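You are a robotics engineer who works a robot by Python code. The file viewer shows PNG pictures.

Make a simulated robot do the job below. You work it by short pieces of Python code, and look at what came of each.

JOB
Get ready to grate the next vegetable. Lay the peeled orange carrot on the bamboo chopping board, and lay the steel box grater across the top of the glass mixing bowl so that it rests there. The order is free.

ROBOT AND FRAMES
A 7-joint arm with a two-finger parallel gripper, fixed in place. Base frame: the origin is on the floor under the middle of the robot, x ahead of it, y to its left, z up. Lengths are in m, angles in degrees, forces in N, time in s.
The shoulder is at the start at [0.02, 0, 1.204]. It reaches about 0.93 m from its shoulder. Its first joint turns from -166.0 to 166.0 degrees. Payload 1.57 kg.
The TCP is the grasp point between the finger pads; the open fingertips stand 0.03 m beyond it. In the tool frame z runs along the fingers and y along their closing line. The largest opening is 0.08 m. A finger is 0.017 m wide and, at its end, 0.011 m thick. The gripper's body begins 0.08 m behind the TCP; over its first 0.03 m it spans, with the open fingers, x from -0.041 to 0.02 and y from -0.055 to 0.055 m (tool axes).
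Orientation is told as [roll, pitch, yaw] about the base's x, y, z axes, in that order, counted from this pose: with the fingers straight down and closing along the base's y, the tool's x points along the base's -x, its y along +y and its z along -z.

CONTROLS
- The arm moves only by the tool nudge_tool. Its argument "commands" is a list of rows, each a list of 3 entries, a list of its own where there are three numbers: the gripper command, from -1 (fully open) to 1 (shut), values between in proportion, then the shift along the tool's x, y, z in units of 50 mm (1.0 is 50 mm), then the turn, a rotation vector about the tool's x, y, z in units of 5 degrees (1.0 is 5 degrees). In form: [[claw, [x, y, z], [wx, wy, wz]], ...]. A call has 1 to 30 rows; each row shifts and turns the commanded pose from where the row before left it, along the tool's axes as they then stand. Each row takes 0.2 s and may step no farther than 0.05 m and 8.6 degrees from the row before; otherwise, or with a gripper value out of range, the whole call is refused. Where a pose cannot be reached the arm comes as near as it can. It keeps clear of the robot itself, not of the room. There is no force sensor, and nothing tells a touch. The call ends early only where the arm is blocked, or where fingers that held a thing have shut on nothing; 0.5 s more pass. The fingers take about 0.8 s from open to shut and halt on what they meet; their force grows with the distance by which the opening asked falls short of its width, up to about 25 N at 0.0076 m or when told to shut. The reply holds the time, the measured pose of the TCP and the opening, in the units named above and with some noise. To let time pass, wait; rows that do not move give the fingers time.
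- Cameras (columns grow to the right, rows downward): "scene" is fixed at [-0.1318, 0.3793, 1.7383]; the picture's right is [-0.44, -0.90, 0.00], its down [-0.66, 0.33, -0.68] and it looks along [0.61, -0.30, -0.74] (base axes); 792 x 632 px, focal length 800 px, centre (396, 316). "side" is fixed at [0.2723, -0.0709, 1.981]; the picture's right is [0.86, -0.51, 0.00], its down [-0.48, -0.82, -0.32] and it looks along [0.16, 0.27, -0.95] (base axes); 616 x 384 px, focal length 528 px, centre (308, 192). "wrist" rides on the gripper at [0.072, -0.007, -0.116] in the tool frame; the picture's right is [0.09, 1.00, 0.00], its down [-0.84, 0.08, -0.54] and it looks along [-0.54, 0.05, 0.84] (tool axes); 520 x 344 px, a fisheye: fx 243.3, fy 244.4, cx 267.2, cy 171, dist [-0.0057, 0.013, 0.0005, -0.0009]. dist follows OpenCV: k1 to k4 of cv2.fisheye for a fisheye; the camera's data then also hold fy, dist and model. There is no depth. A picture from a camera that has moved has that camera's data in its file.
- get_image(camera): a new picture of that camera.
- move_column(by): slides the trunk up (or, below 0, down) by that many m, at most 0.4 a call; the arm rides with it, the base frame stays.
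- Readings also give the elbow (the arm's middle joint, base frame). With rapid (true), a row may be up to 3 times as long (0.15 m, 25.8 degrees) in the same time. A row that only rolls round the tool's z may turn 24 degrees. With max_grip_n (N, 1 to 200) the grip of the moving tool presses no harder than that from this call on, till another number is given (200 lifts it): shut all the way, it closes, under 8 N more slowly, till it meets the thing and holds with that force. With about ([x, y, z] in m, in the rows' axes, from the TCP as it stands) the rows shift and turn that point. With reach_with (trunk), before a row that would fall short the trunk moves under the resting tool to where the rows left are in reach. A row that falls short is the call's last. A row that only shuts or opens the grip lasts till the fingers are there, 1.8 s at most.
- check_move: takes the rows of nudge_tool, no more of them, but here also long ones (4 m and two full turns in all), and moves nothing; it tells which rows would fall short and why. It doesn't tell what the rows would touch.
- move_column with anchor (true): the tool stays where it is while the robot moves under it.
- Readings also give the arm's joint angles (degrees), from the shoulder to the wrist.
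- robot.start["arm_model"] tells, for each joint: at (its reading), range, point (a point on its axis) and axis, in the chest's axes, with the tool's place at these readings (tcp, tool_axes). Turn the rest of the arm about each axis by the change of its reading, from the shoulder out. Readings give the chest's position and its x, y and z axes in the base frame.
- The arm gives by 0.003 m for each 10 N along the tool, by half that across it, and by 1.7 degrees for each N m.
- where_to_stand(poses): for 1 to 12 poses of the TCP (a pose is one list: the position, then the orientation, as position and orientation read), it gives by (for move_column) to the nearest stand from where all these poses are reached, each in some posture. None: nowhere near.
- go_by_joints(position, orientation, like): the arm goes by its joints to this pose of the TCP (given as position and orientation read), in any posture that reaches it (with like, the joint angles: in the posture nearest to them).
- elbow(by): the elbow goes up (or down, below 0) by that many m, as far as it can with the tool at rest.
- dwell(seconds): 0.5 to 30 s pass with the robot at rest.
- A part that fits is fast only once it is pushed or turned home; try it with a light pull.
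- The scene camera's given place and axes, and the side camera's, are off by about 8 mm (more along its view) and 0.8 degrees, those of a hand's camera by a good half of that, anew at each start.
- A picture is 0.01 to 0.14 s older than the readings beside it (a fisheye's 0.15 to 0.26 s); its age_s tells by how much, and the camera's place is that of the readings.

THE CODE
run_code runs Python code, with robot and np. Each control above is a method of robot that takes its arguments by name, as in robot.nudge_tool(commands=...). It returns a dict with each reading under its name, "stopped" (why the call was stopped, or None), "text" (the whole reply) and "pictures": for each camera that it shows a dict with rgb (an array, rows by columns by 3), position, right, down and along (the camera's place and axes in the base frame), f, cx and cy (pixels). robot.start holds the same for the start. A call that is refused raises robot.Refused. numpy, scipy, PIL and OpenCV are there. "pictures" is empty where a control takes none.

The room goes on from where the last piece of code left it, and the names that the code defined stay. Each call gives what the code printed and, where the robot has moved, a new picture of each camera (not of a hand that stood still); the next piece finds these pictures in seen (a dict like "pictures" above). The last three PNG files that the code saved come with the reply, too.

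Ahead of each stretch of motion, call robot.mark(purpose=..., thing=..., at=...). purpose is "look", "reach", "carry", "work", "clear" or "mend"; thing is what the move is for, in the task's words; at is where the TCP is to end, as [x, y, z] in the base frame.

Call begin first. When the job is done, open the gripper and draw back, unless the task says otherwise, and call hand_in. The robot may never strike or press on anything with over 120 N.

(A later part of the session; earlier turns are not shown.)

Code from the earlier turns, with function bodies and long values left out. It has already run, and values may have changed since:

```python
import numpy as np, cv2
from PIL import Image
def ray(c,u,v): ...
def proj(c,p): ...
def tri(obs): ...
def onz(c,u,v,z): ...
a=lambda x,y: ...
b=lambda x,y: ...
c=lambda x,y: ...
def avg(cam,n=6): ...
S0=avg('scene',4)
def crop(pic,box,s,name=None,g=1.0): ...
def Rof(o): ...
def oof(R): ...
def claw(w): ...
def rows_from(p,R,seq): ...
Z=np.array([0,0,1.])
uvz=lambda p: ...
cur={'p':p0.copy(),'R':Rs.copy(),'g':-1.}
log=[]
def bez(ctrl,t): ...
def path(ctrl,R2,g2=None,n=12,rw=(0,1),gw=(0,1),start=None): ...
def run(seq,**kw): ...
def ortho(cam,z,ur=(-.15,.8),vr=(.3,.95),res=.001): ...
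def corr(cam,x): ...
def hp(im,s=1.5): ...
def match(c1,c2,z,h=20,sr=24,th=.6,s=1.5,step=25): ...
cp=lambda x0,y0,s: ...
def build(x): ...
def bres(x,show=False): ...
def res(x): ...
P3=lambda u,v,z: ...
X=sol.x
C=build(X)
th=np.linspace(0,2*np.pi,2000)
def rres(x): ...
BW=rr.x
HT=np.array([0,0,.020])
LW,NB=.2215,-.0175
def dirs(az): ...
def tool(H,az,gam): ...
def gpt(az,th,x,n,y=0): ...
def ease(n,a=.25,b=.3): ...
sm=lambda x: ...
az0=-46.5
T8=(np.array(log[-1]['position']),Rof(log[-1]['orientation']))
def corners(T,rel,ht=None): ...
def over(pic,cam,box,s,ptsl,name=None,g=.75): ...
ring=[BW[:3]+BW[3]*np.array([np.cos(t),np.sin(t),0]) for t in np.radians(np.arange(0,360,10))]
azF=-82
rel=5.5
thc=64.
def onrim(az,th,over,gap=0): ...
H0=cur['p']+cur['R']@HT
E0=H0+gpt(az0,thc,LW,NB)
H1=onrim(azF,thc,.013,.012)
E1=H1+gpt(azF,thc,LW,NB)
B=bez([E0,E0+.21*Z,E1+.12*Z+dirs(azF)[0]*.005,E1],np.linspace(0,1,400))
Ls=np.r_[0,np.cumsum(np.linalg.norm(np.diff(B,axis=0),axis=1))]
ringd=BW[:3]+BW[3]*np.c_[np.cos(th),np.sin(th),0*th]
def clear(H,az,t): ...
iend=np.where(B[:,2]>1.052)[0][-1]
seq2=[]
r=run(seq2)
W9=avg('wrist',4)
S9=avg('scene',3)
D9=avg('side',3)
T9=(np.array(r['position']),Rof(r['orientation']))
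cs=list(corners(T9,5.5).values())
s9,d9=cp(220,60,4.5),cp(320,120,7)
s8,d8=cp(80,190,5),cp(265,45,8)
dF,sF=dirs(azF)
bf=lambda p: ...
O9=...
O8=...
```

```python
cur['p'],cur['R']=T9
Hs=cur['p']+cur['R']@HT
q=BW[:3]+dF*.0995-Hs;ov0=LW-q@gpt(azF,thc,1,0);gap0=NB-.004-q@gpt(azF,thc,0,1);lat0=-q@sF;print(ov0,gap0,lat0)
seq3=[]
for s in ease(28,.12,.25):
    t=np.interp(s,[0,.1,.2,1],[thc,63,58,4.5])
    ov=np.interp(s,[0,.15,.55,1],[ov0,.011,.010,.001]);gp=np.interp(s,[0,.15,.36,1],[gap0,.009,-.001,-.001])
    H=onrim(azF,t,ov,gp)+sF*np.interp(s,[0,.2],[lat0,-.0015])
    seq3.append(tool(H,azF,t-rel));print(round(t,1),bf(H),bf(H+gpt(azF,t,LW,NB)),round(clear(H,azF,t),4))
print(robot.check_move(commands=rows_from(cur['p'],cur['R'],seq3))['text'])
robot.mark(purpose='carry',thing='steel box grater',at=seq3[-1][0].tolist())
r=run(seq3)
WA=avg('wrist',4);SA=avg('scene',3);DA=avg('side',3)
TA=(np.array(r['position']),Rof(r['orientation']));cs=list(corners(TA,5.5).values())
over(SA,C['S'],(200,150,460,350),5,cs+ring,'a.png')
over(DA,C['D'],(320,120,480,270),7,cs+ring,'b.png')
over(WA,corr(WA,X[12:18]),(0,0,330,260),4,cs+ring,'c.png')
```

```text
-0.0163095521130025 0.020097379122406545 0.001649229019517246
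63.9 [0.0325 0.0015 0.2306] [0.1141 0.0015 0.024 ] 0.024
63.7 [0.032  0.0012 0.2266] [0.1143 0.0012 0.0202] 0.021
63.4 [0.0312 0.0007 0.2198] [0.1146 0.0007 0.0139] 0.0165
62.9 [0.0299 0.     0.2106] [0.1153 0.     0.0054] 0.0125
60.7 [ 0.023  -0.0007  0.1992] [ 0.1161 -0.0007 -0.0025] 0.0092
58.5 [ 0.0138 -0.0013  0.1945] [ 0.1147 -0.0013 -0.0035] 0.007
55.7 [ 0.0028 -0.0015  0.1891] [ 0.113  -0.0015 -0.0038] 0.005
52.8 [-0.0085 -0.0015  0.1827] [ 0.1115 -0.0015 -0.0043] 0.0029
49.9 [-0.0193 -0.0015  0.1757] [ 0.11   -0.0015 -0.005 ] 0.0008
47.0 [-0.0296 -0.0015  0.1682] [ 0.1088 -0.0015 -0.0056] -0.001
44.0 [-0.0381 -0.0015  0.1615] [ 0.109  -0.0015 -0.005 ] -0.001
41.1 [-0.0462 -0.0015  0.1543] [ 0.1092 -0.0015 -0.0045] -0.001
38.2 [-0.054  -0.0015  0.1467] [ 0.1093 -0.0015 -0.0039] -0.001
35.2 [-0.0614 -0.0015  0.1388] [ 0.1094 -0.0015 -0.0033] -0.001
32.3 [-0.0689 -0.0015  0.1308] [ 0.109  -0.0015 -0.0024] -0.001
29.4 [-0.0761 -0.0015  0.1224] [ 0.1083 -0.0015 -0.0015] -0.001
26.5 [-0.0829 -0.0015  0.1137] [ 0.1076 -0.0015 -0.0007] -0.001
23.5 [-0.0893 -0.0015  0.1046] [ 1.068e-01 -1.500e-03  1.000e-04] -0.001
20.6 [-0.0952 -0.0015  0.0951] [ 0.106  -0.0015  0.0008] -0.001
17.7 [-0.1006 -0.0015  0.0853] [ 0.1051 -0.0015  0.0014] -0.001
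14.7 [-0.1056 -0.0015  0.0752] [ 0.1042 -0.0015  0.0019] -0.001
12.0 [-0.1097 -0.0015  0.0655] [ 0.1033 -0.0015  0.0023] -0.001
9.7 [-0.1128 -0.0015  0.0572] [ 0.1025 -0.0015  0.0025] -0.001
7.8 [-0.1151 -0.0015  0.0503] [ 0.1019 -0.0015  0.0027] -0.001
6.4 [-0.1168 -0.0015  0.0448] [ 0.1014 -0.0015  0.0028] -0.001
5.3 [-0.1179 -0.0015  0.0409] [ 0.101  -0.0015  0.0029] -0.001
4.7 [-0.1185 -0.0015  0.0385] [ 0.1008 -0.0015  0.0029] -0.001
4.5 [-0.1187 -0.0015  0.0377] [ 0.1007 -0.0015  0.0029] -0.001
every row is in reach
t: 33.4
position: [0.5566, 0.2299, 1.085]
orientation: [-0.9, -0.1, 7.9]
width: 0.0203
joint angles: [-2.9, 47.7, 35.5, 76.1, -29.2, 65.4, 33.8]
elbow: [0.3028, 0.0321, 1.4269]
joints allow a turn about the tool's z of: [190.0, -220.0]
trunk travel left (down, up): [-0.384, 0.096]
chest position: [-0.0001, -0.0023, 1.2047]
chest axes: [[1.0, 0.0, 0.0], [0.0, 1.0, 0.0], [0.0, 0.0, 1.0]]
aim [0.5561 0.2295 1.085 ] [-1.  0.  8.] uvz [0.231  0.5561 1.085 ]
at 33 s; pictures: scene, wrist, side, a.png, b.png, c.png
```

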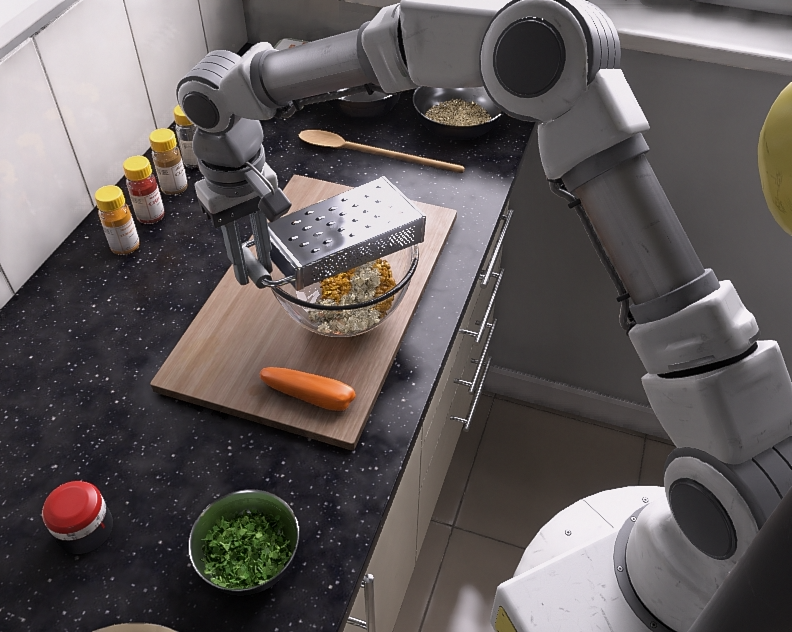

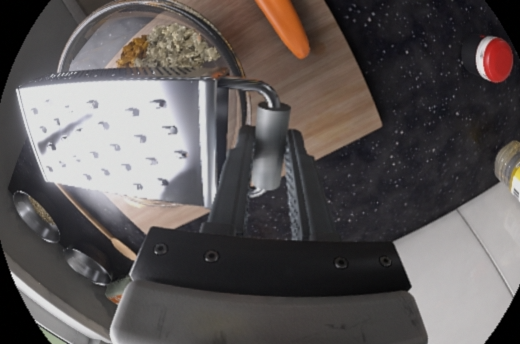

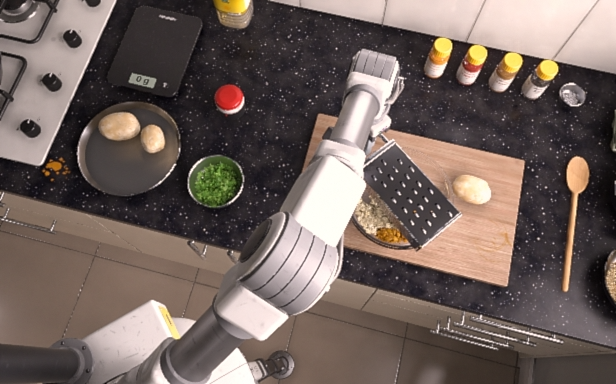

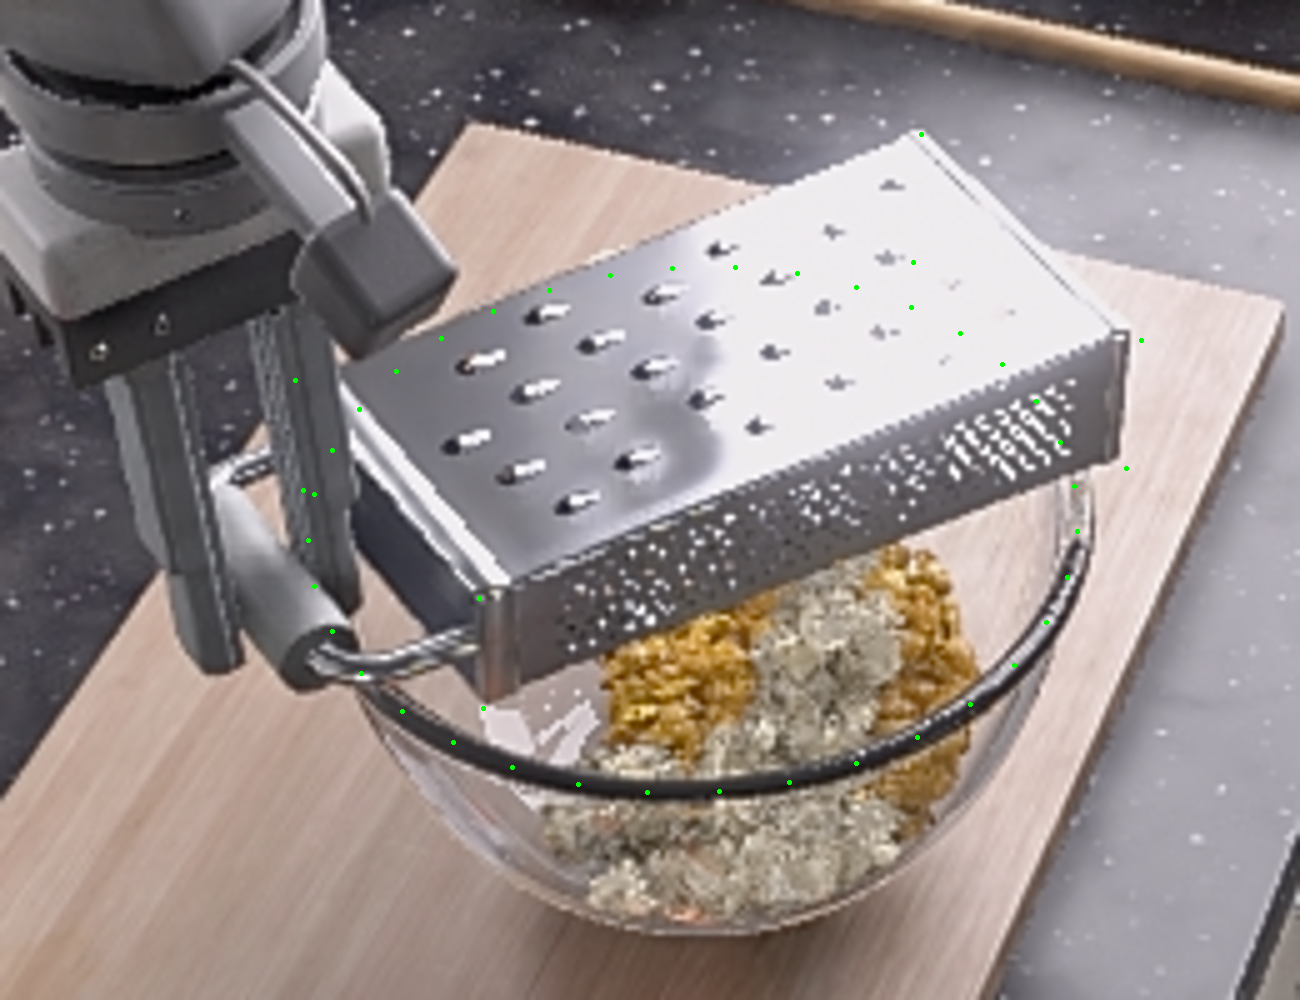

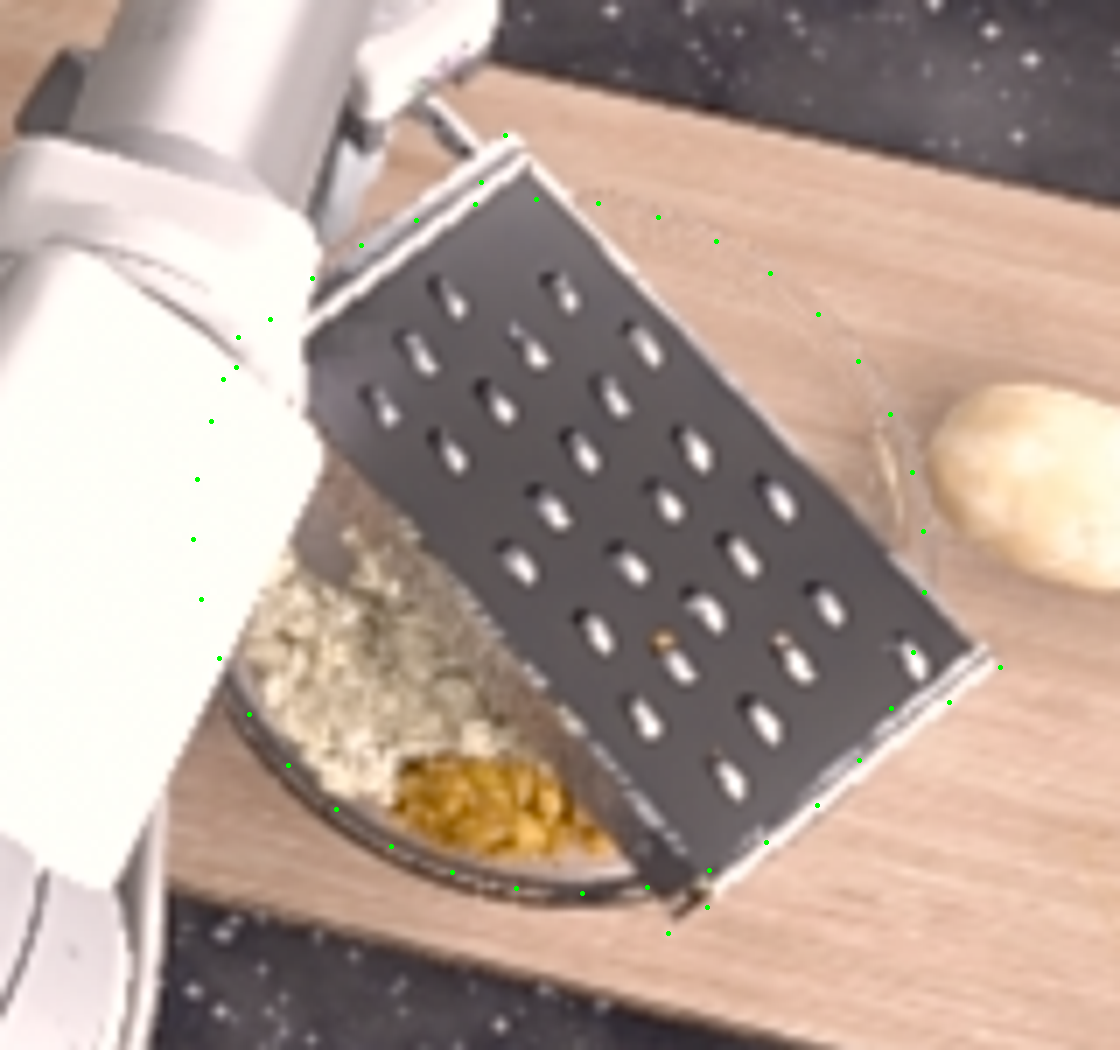

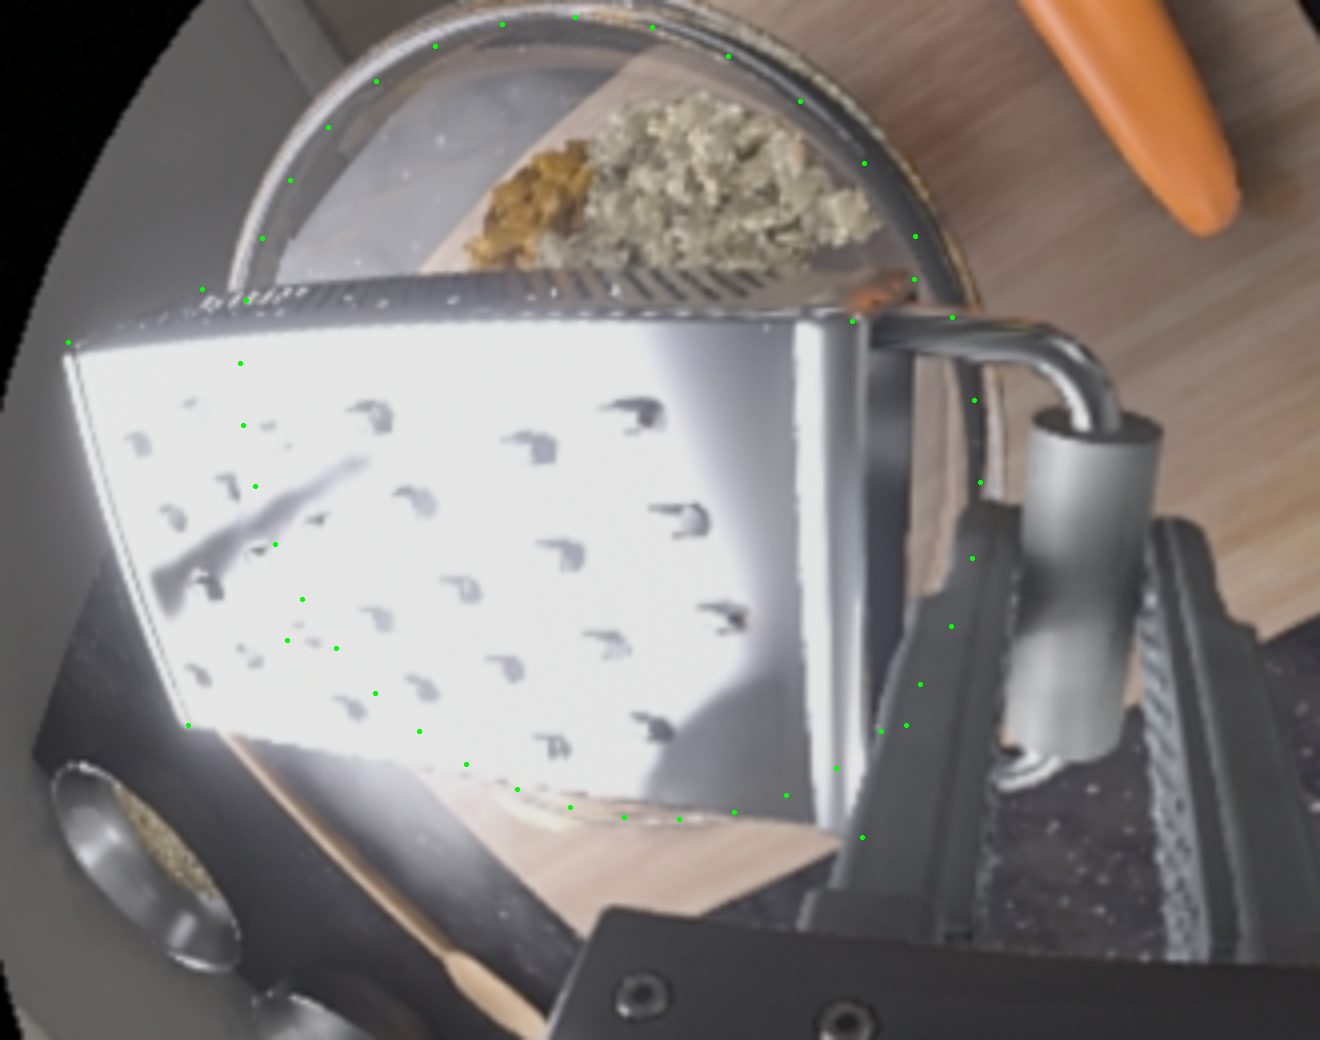

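```python
sA,dA,wA=cp(200,150,5),cp(320,120,7),cp(0,0,4)
WAc=corr(WA,X[12:18])
for k,v in {'wtf':[(C['S'],sA(921,129)),(C['D'],dA(999,660))],'wtn':[(C['S'],sA(1131,332)),(C['D'],dA(710,895))],'wbn':[(C['S'],sA(1118,459)),(C['D'],dA(675,921))],
 'htn':[(C['S'],sA(481,594)),(WAc,wA(866,314))],'hbn':[(C['S'],sA(486,703)),(WAc,wA(916,270))]}.items():
    p,e=tri(v);print(k,bf(p),e,bf(corners(TA,5.5)[k]))
for z in(.053,.055,.057): print('htf',bf(onz(C['D'],*dA(508,132),BW[2]+z)),'htn',bf(onz(C['S'],*sA(481,594),BW[2]+z)),'hbn',bf(onz(C['S'],*sA(486,703),BW[2]+z-.036)))
print(bf(TA[0]+TA[1]@HT))
```

```text
wtf [0.1029 0.0486 0.0491] [array([-0.4, -0.2]), array([-0. ,  0.3])] [0.1039 0.0491 0.0462]
wtn [ 0.1019 -0.0498  0.0482] [array([-0., -0.]), array([-0.,  0.])] [ 0.1038 -0.0519  0.0461]
wbn [ 0.0997 -0.049   0.0055] [array([-0.2, -0.1]), array([-0. ,  0.2])] [ 0.1008 -0.0518  0.0033]
htn [-0.0869 -0.0497  0.0576] [array([-0.9,  0.3]), array([-1.9, -0.5])] [-0.0852 -0.0475  0.0539]
hbn [-0.0883 -0.05    0.0225] [array([-0.2,  0.1]), array([-0.4, -0.1])] [-0.0876 -0.0475  0.018 ]
htf [-0.0857  0.047   0.053 ] htn [-0.0838 -0.0456  0.053 ] hbn [-0.0858 -0.0451  0.017 ]
htf [-0.0852  0.0462  0.055 ] htn [-0.0847 -0.0475  0.055 ] hbn [-0.0866 -0.0469  0.019 ]
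htf [-0.0847  0.0454  0.057 ] htn [-0.0856 -0.0494  0.057 ] hbn [-0.0874 -0.0487  0.021 ]
[-0.1191 -0.001   0.0377]
at 33 s; pictures: none, as the robot has not moved
```

```python
cur['p'],cur['R']=TA
Hf=BW[:3]-.1277*dF-.0003*sF+.0203*Z
pf,Rf,_=tool(Hf,azF,-5.2)
robot.mark(purpose='carry',thing='steel box grater',at=pf.tolist())
r=run(path([pf+.011*Z,pf],Rf,1,n=6))
WB=avg('wrist',4);SB=avg('scene',3);DB=avg('side',3)
TB=(np.array(r['position']),Rof(r['orientation']));print(bf(TB[0]+TB[1]@HT))
want=[BW[:3]+x*dF+sg*y*sF+z*Z for x,y,zs in((-.0942,.0467,(.005,.041)),(.093,.049,(.005,.048))) for z in zs for sg in(-1,1)]
over(SB,C['S'],(200,150,460,350),5,want+ring,'a.png')
over(DB,C['D'],(320,120,480,270),7,want+ring,'b.png')
over(WB,corr(WB,X[12:18]),(0,0,330,260),4,want,'c.png')
```

```text
t: 34.9
position: [0.5551, 0.2405, 1.0699]
orientation: [-4.7, 0.0, 7.9]
width: 0.0203
joint angles: [-7.2, 49.6, 32.9, 74.4, -31.7, 66.6, 36.7]
elbow: [0.3091, 0.0545, 1.4141]
joints allow a turn about the tool's z of: [180.0, -220.0]
trunk travel left (down, up): [-0.384, 0.096]
chest position: [-0.0001, -0.0024, 1.2047]
chest axes: [[1.0, 0.0, 0.0], [0.0, 1.0, 0.0001], [0.0, -0.0001, 1.0]]
aim [0.5559 0.24   1.0675] [-5.2  0.   8. ] uvz [0.2225 0.5626 1.0699]
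[-0.1284 -0.001   0.0227]
at 35 s; pictures: scene, wrist, side, a.png, b.png, c.png
```

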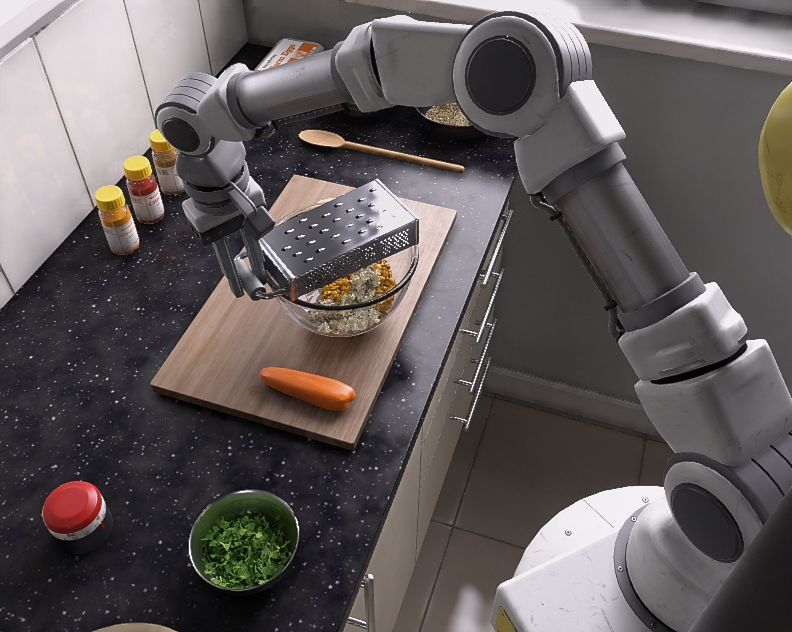

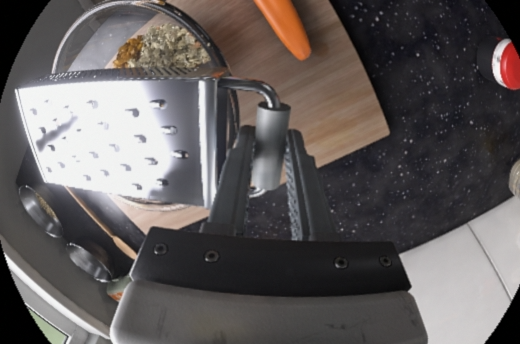

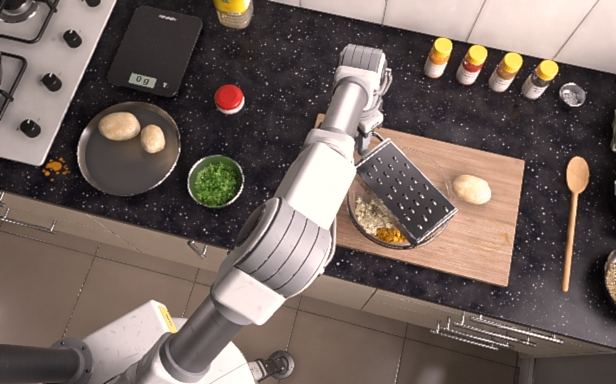

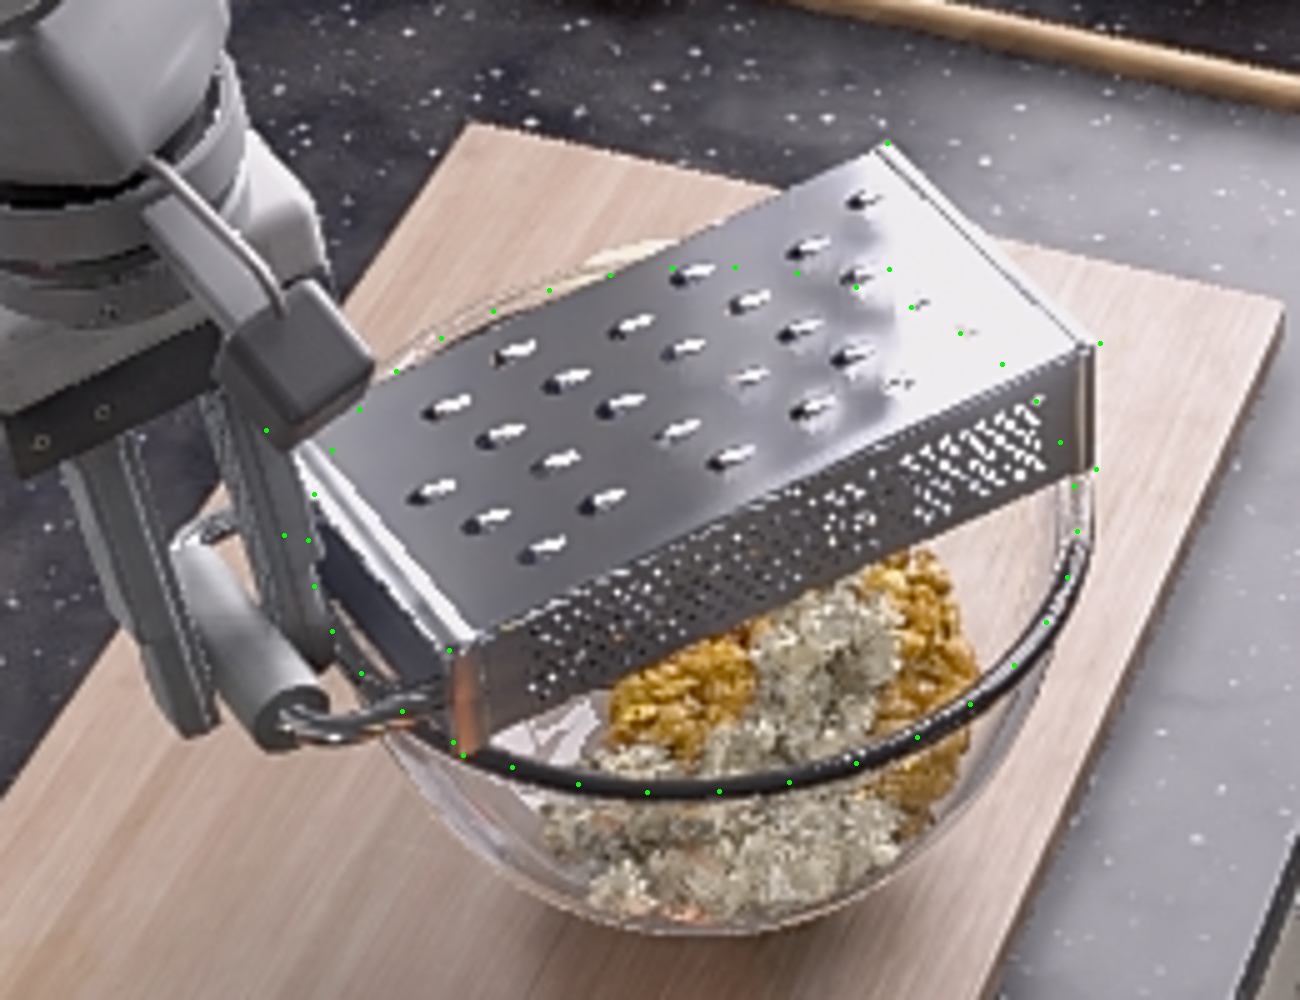

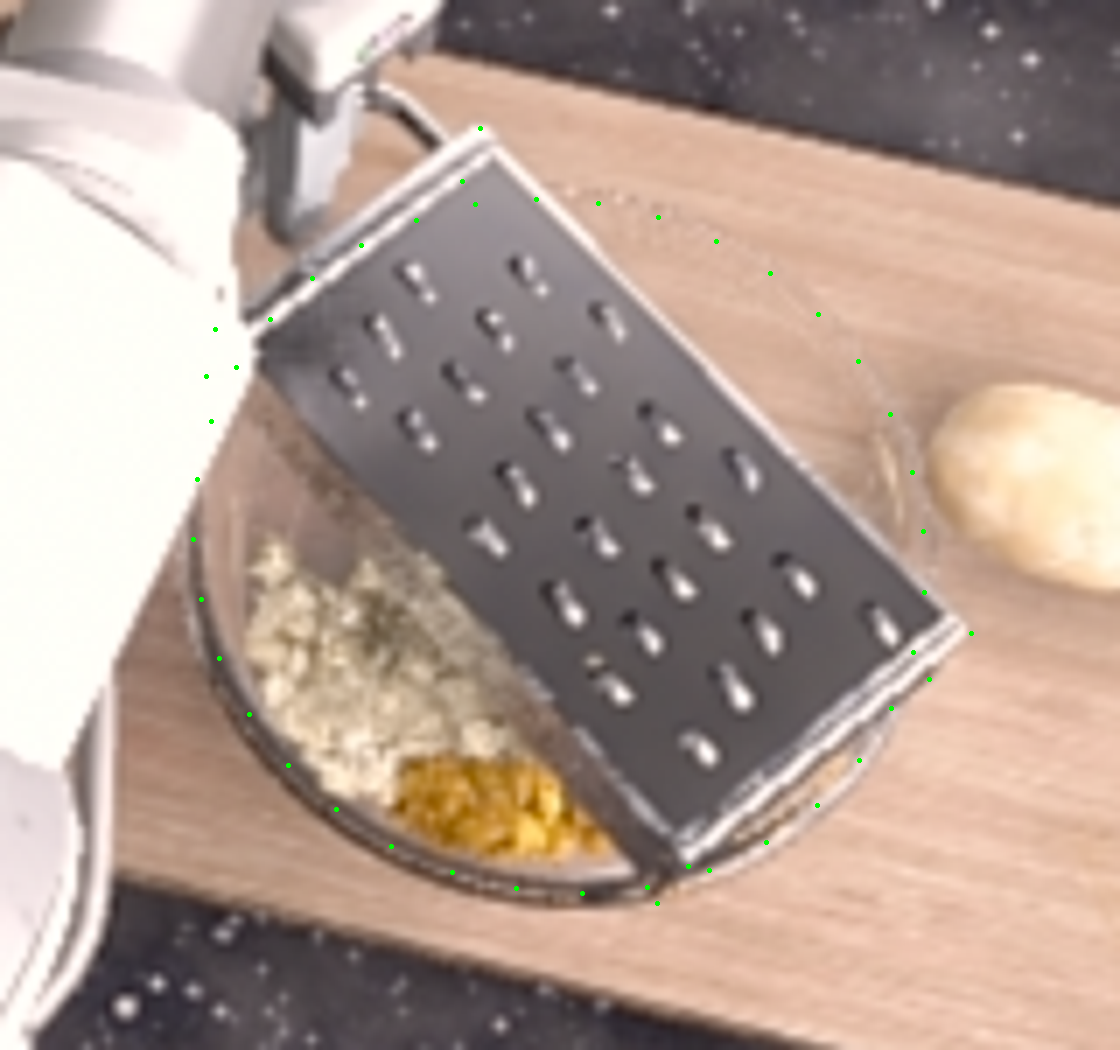

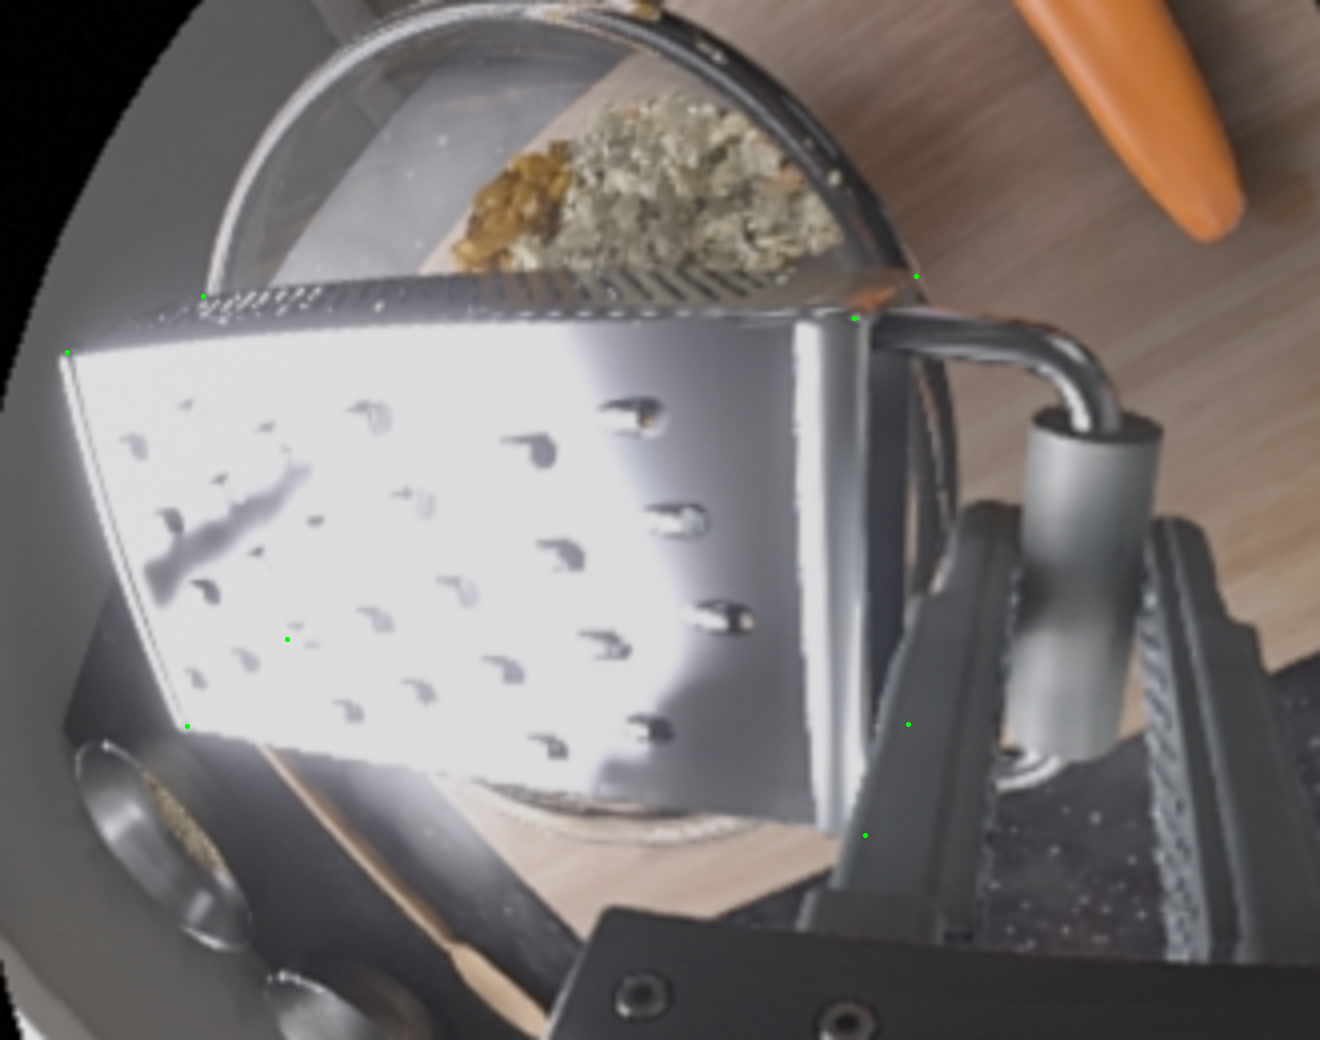

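```python
cur['p'],cur['R']=TB
robot.mark(purpose='clear',thing='steel box grater',at=cur['p'].tolist())
r=run([(cur['p'],cur['R'],claw(.0285))])
WC=avg('wrist',4);SC=avg('scene',3);DC=avg('side',3)
over(SC,C['S'],(200,150,460,350),5,want+ring,'a.png')
crop(WC,(160,40,380,240),5,'b.png',.6)
```

```text
t: 35.4
position: [0.5549, 0.2405, 1.0685]
orientation: [-5.0, 0.3, 7.9]
width: 0.0281
joint angles: [-7.4, 49.7, 32.7, 74.2, -31.8, 67.0, 36.7]
elbow: [0.3073, 0.0586, 1.4146]
joints allow a turn about the tool's z of: [180.0, -220.0]
trunk travel left (down, up): [-0.384, 0.096]
chest position: [-0.0001, -0.0023, 1.2046]
chest axes: [[1.0, 0.0, 0.0], [0.0, 1.0, 0.0], [0.0, 0.0, 1.0]]
aim [0.5551 0.2405 1.0699] [-4.7  0.   7.9] uvz [0.2223 0.5624 1.0685]
at 35 s; pictures: scene, wrist, side, a.png, b.png
```

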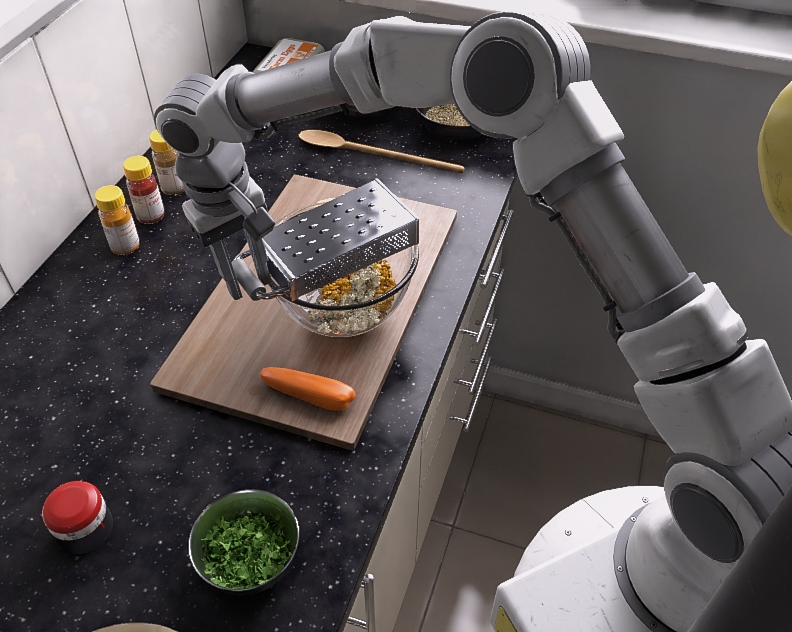

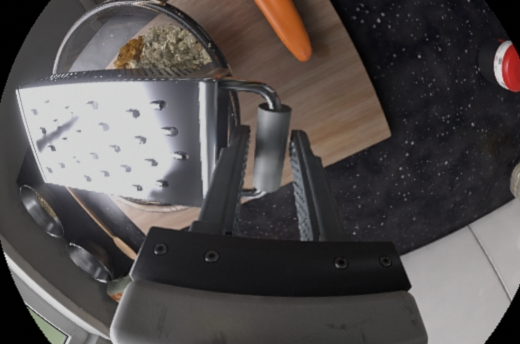

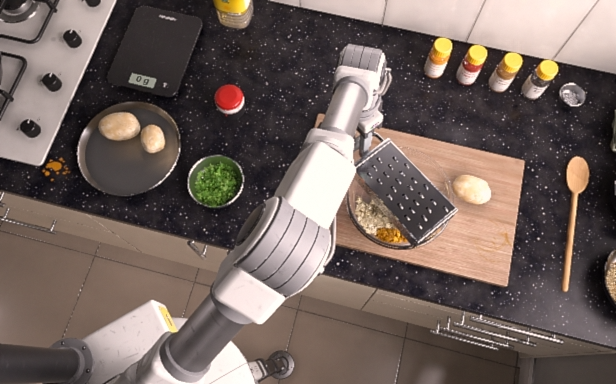

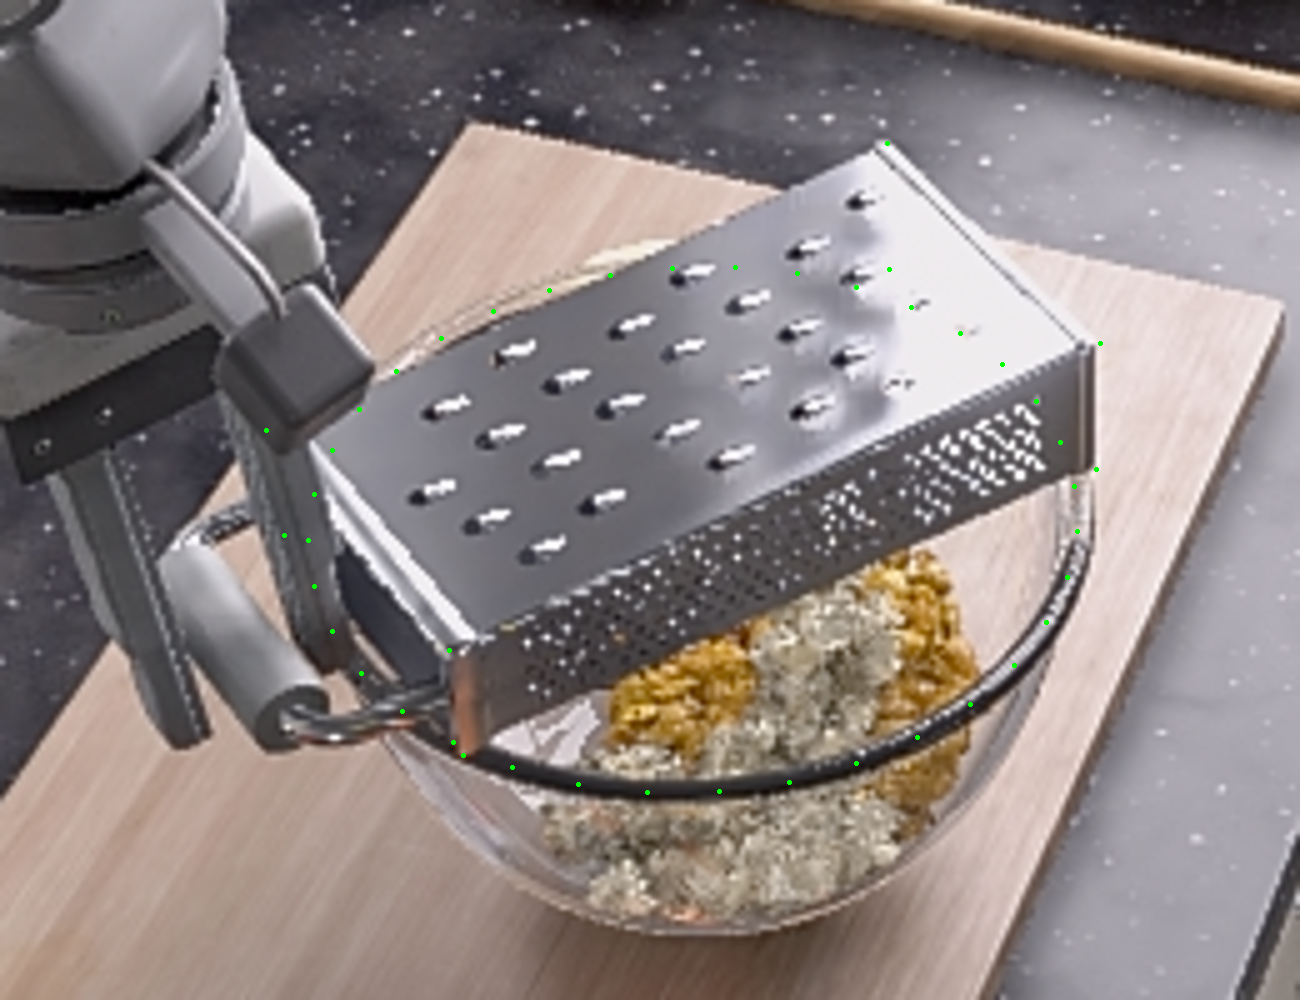

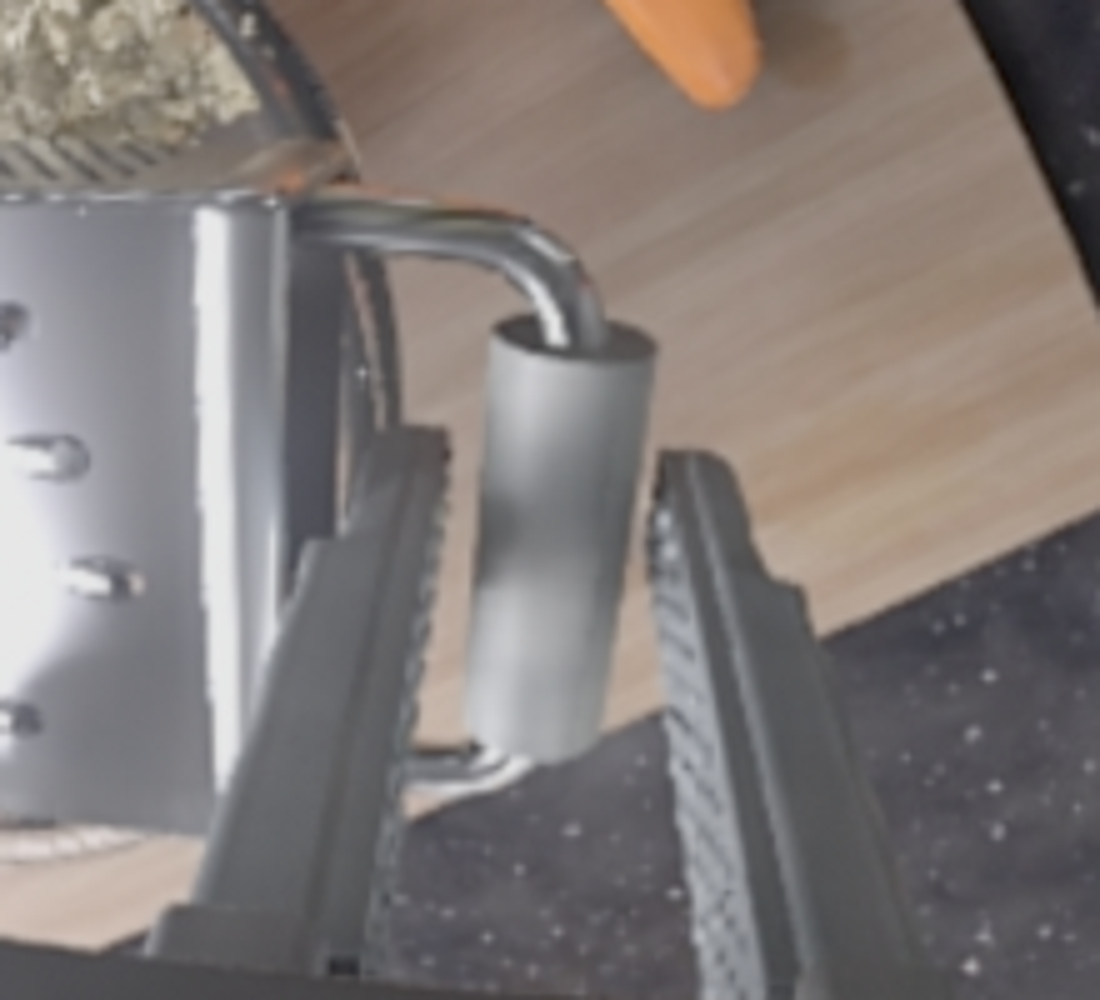

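```python
cur['p']=np.array(log[-1]['position']);cur['R']=Rof(log[-1]['orientation'])
ax=-cur['R'][:,2];e=cur['p']+.16*ax-.035*dF
seq=path([cur['p']+.06*ax,cur['p']+.10*ax,cur['p']+.13*ax,e],cur['R'],-1,n=11,gw=(.45,.97))
robot.mark(purpose='clear',thing='steel box grater',at=e.tolist())
r=run(seq)
SE=avg('scene',3);DE=avg('side',3)
over(SE,C['S'],(140,150,470,460),4,want,'a.png')
df=np.abs(SE['rgb']-S0['rgb']).max(2);Image.fromarray(np.clip(df*3,0,255).astype(np.uint8)).save('b.png')
```

```text
t: 38.0
position: [0.5472, 0.2922, 1.2251]
orientation: [-5.0, 0.0, 8.0]
width: 0.0798
joint angles: [-14.8, 45.9, 35.5, 53.0, -28.7, 90.2, 34.6]
elbow: [0.2816, 0.0931, 1.4376]
joints allow a turn about the tool's z of: [150.0, -220.0]
trunk travel left (down, up): [-0.384, 0.096]
chest position: [-0.0001, -0.0021, 1.2051]
chest axes: [[1.0, 0.0, 0.0], [0.0, 1.0, -0.0002], [0.0, 0.0002, 1.0]]
aim [0.5489 0.2891 1.2279] [-5.   0.3  7.9] uvz [0.1803 0.5935 1.2251]
at 38 s; pictures: scene, wrist, side, a.png, b.png
```

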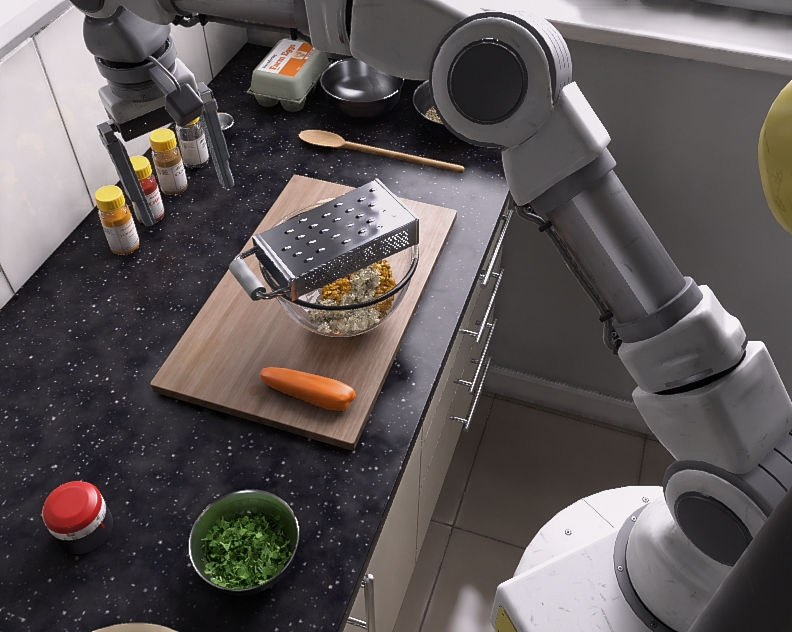

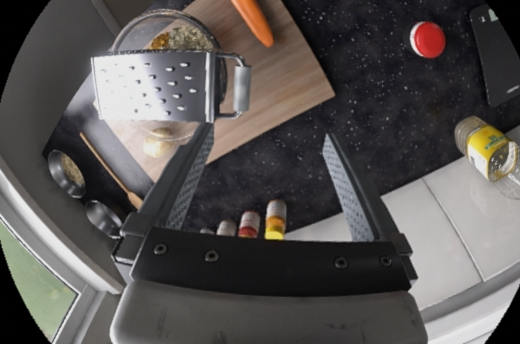

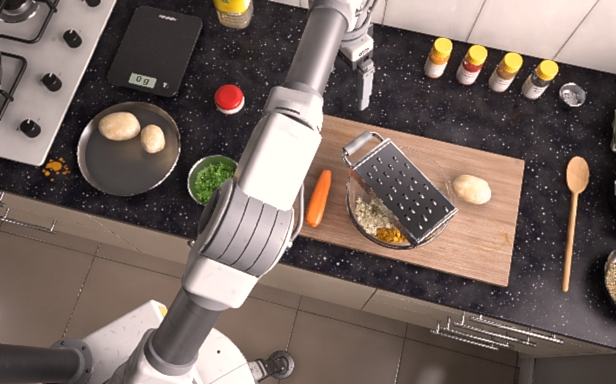

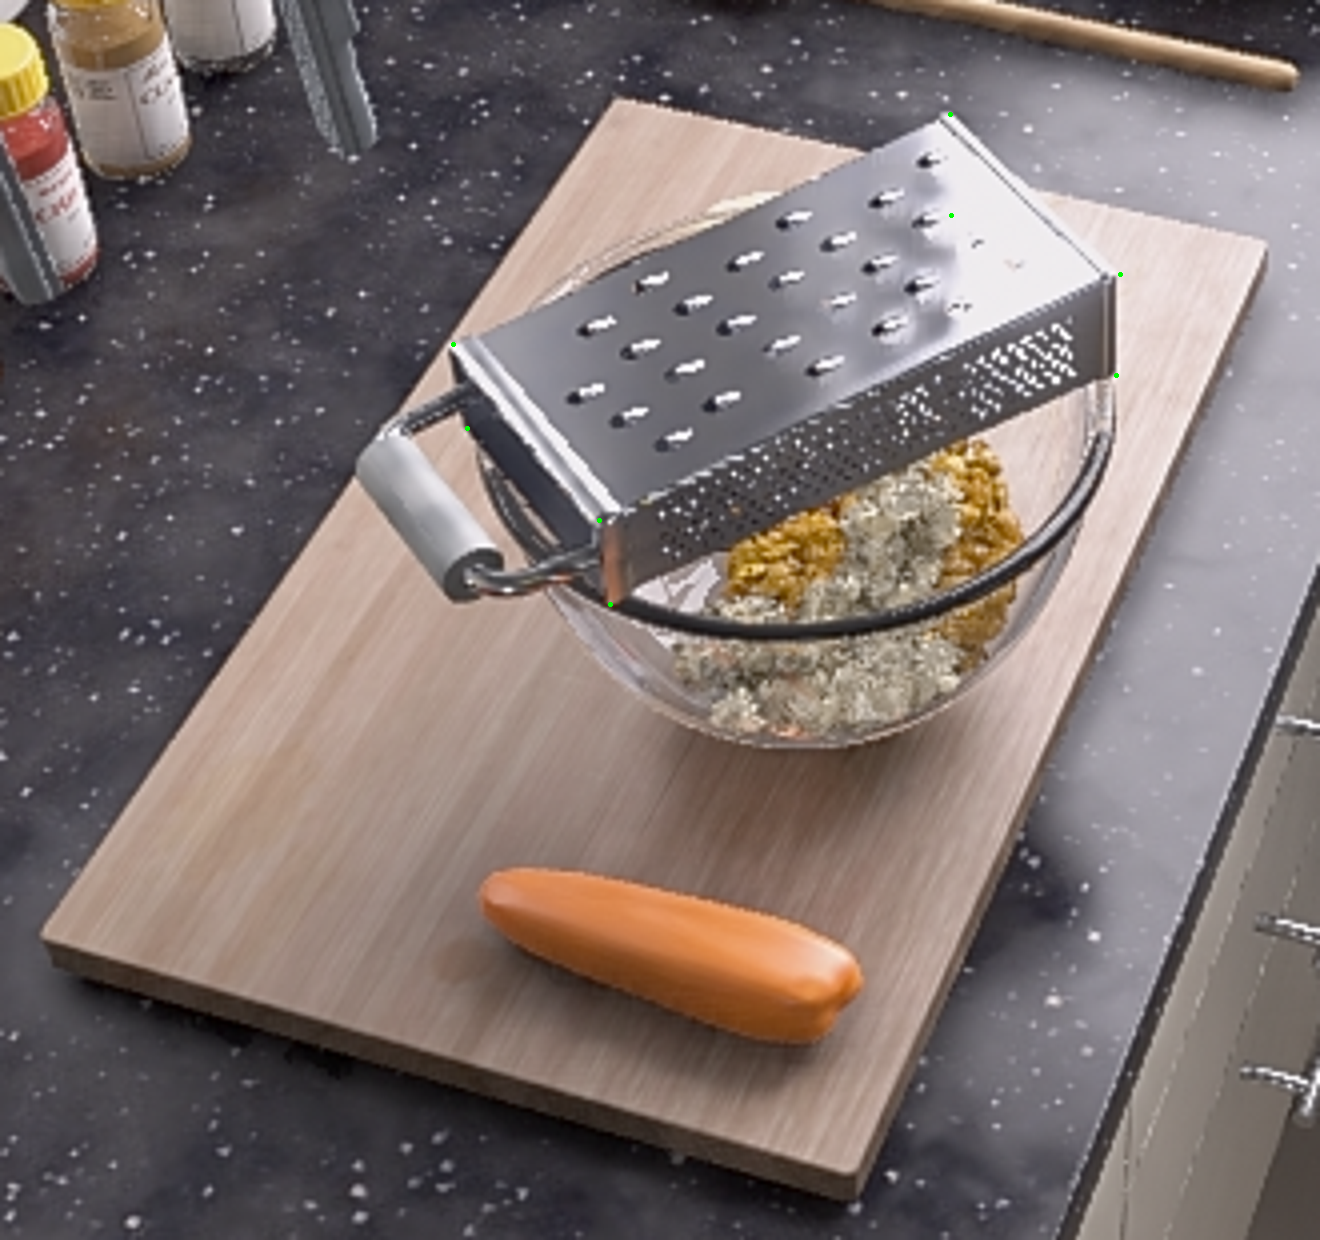

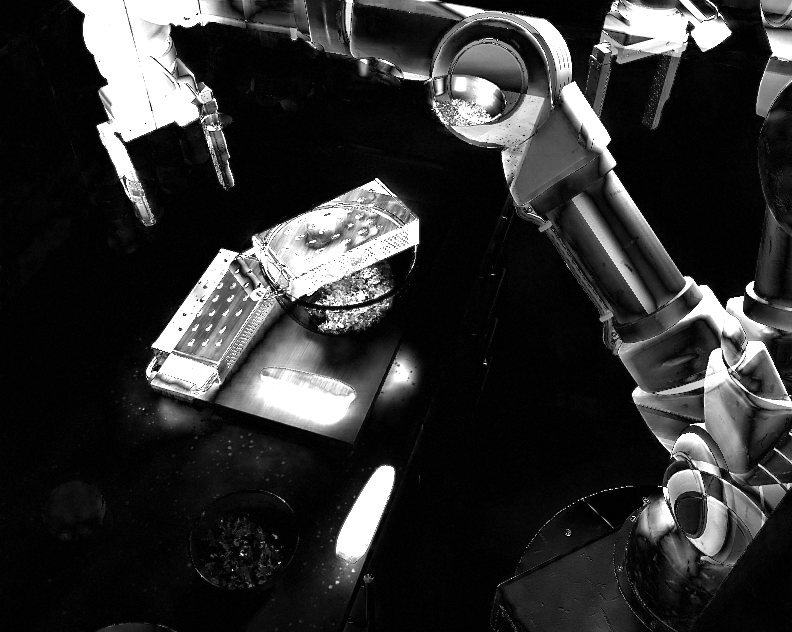

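Request:
hand_in()

```text
Handed in.
```

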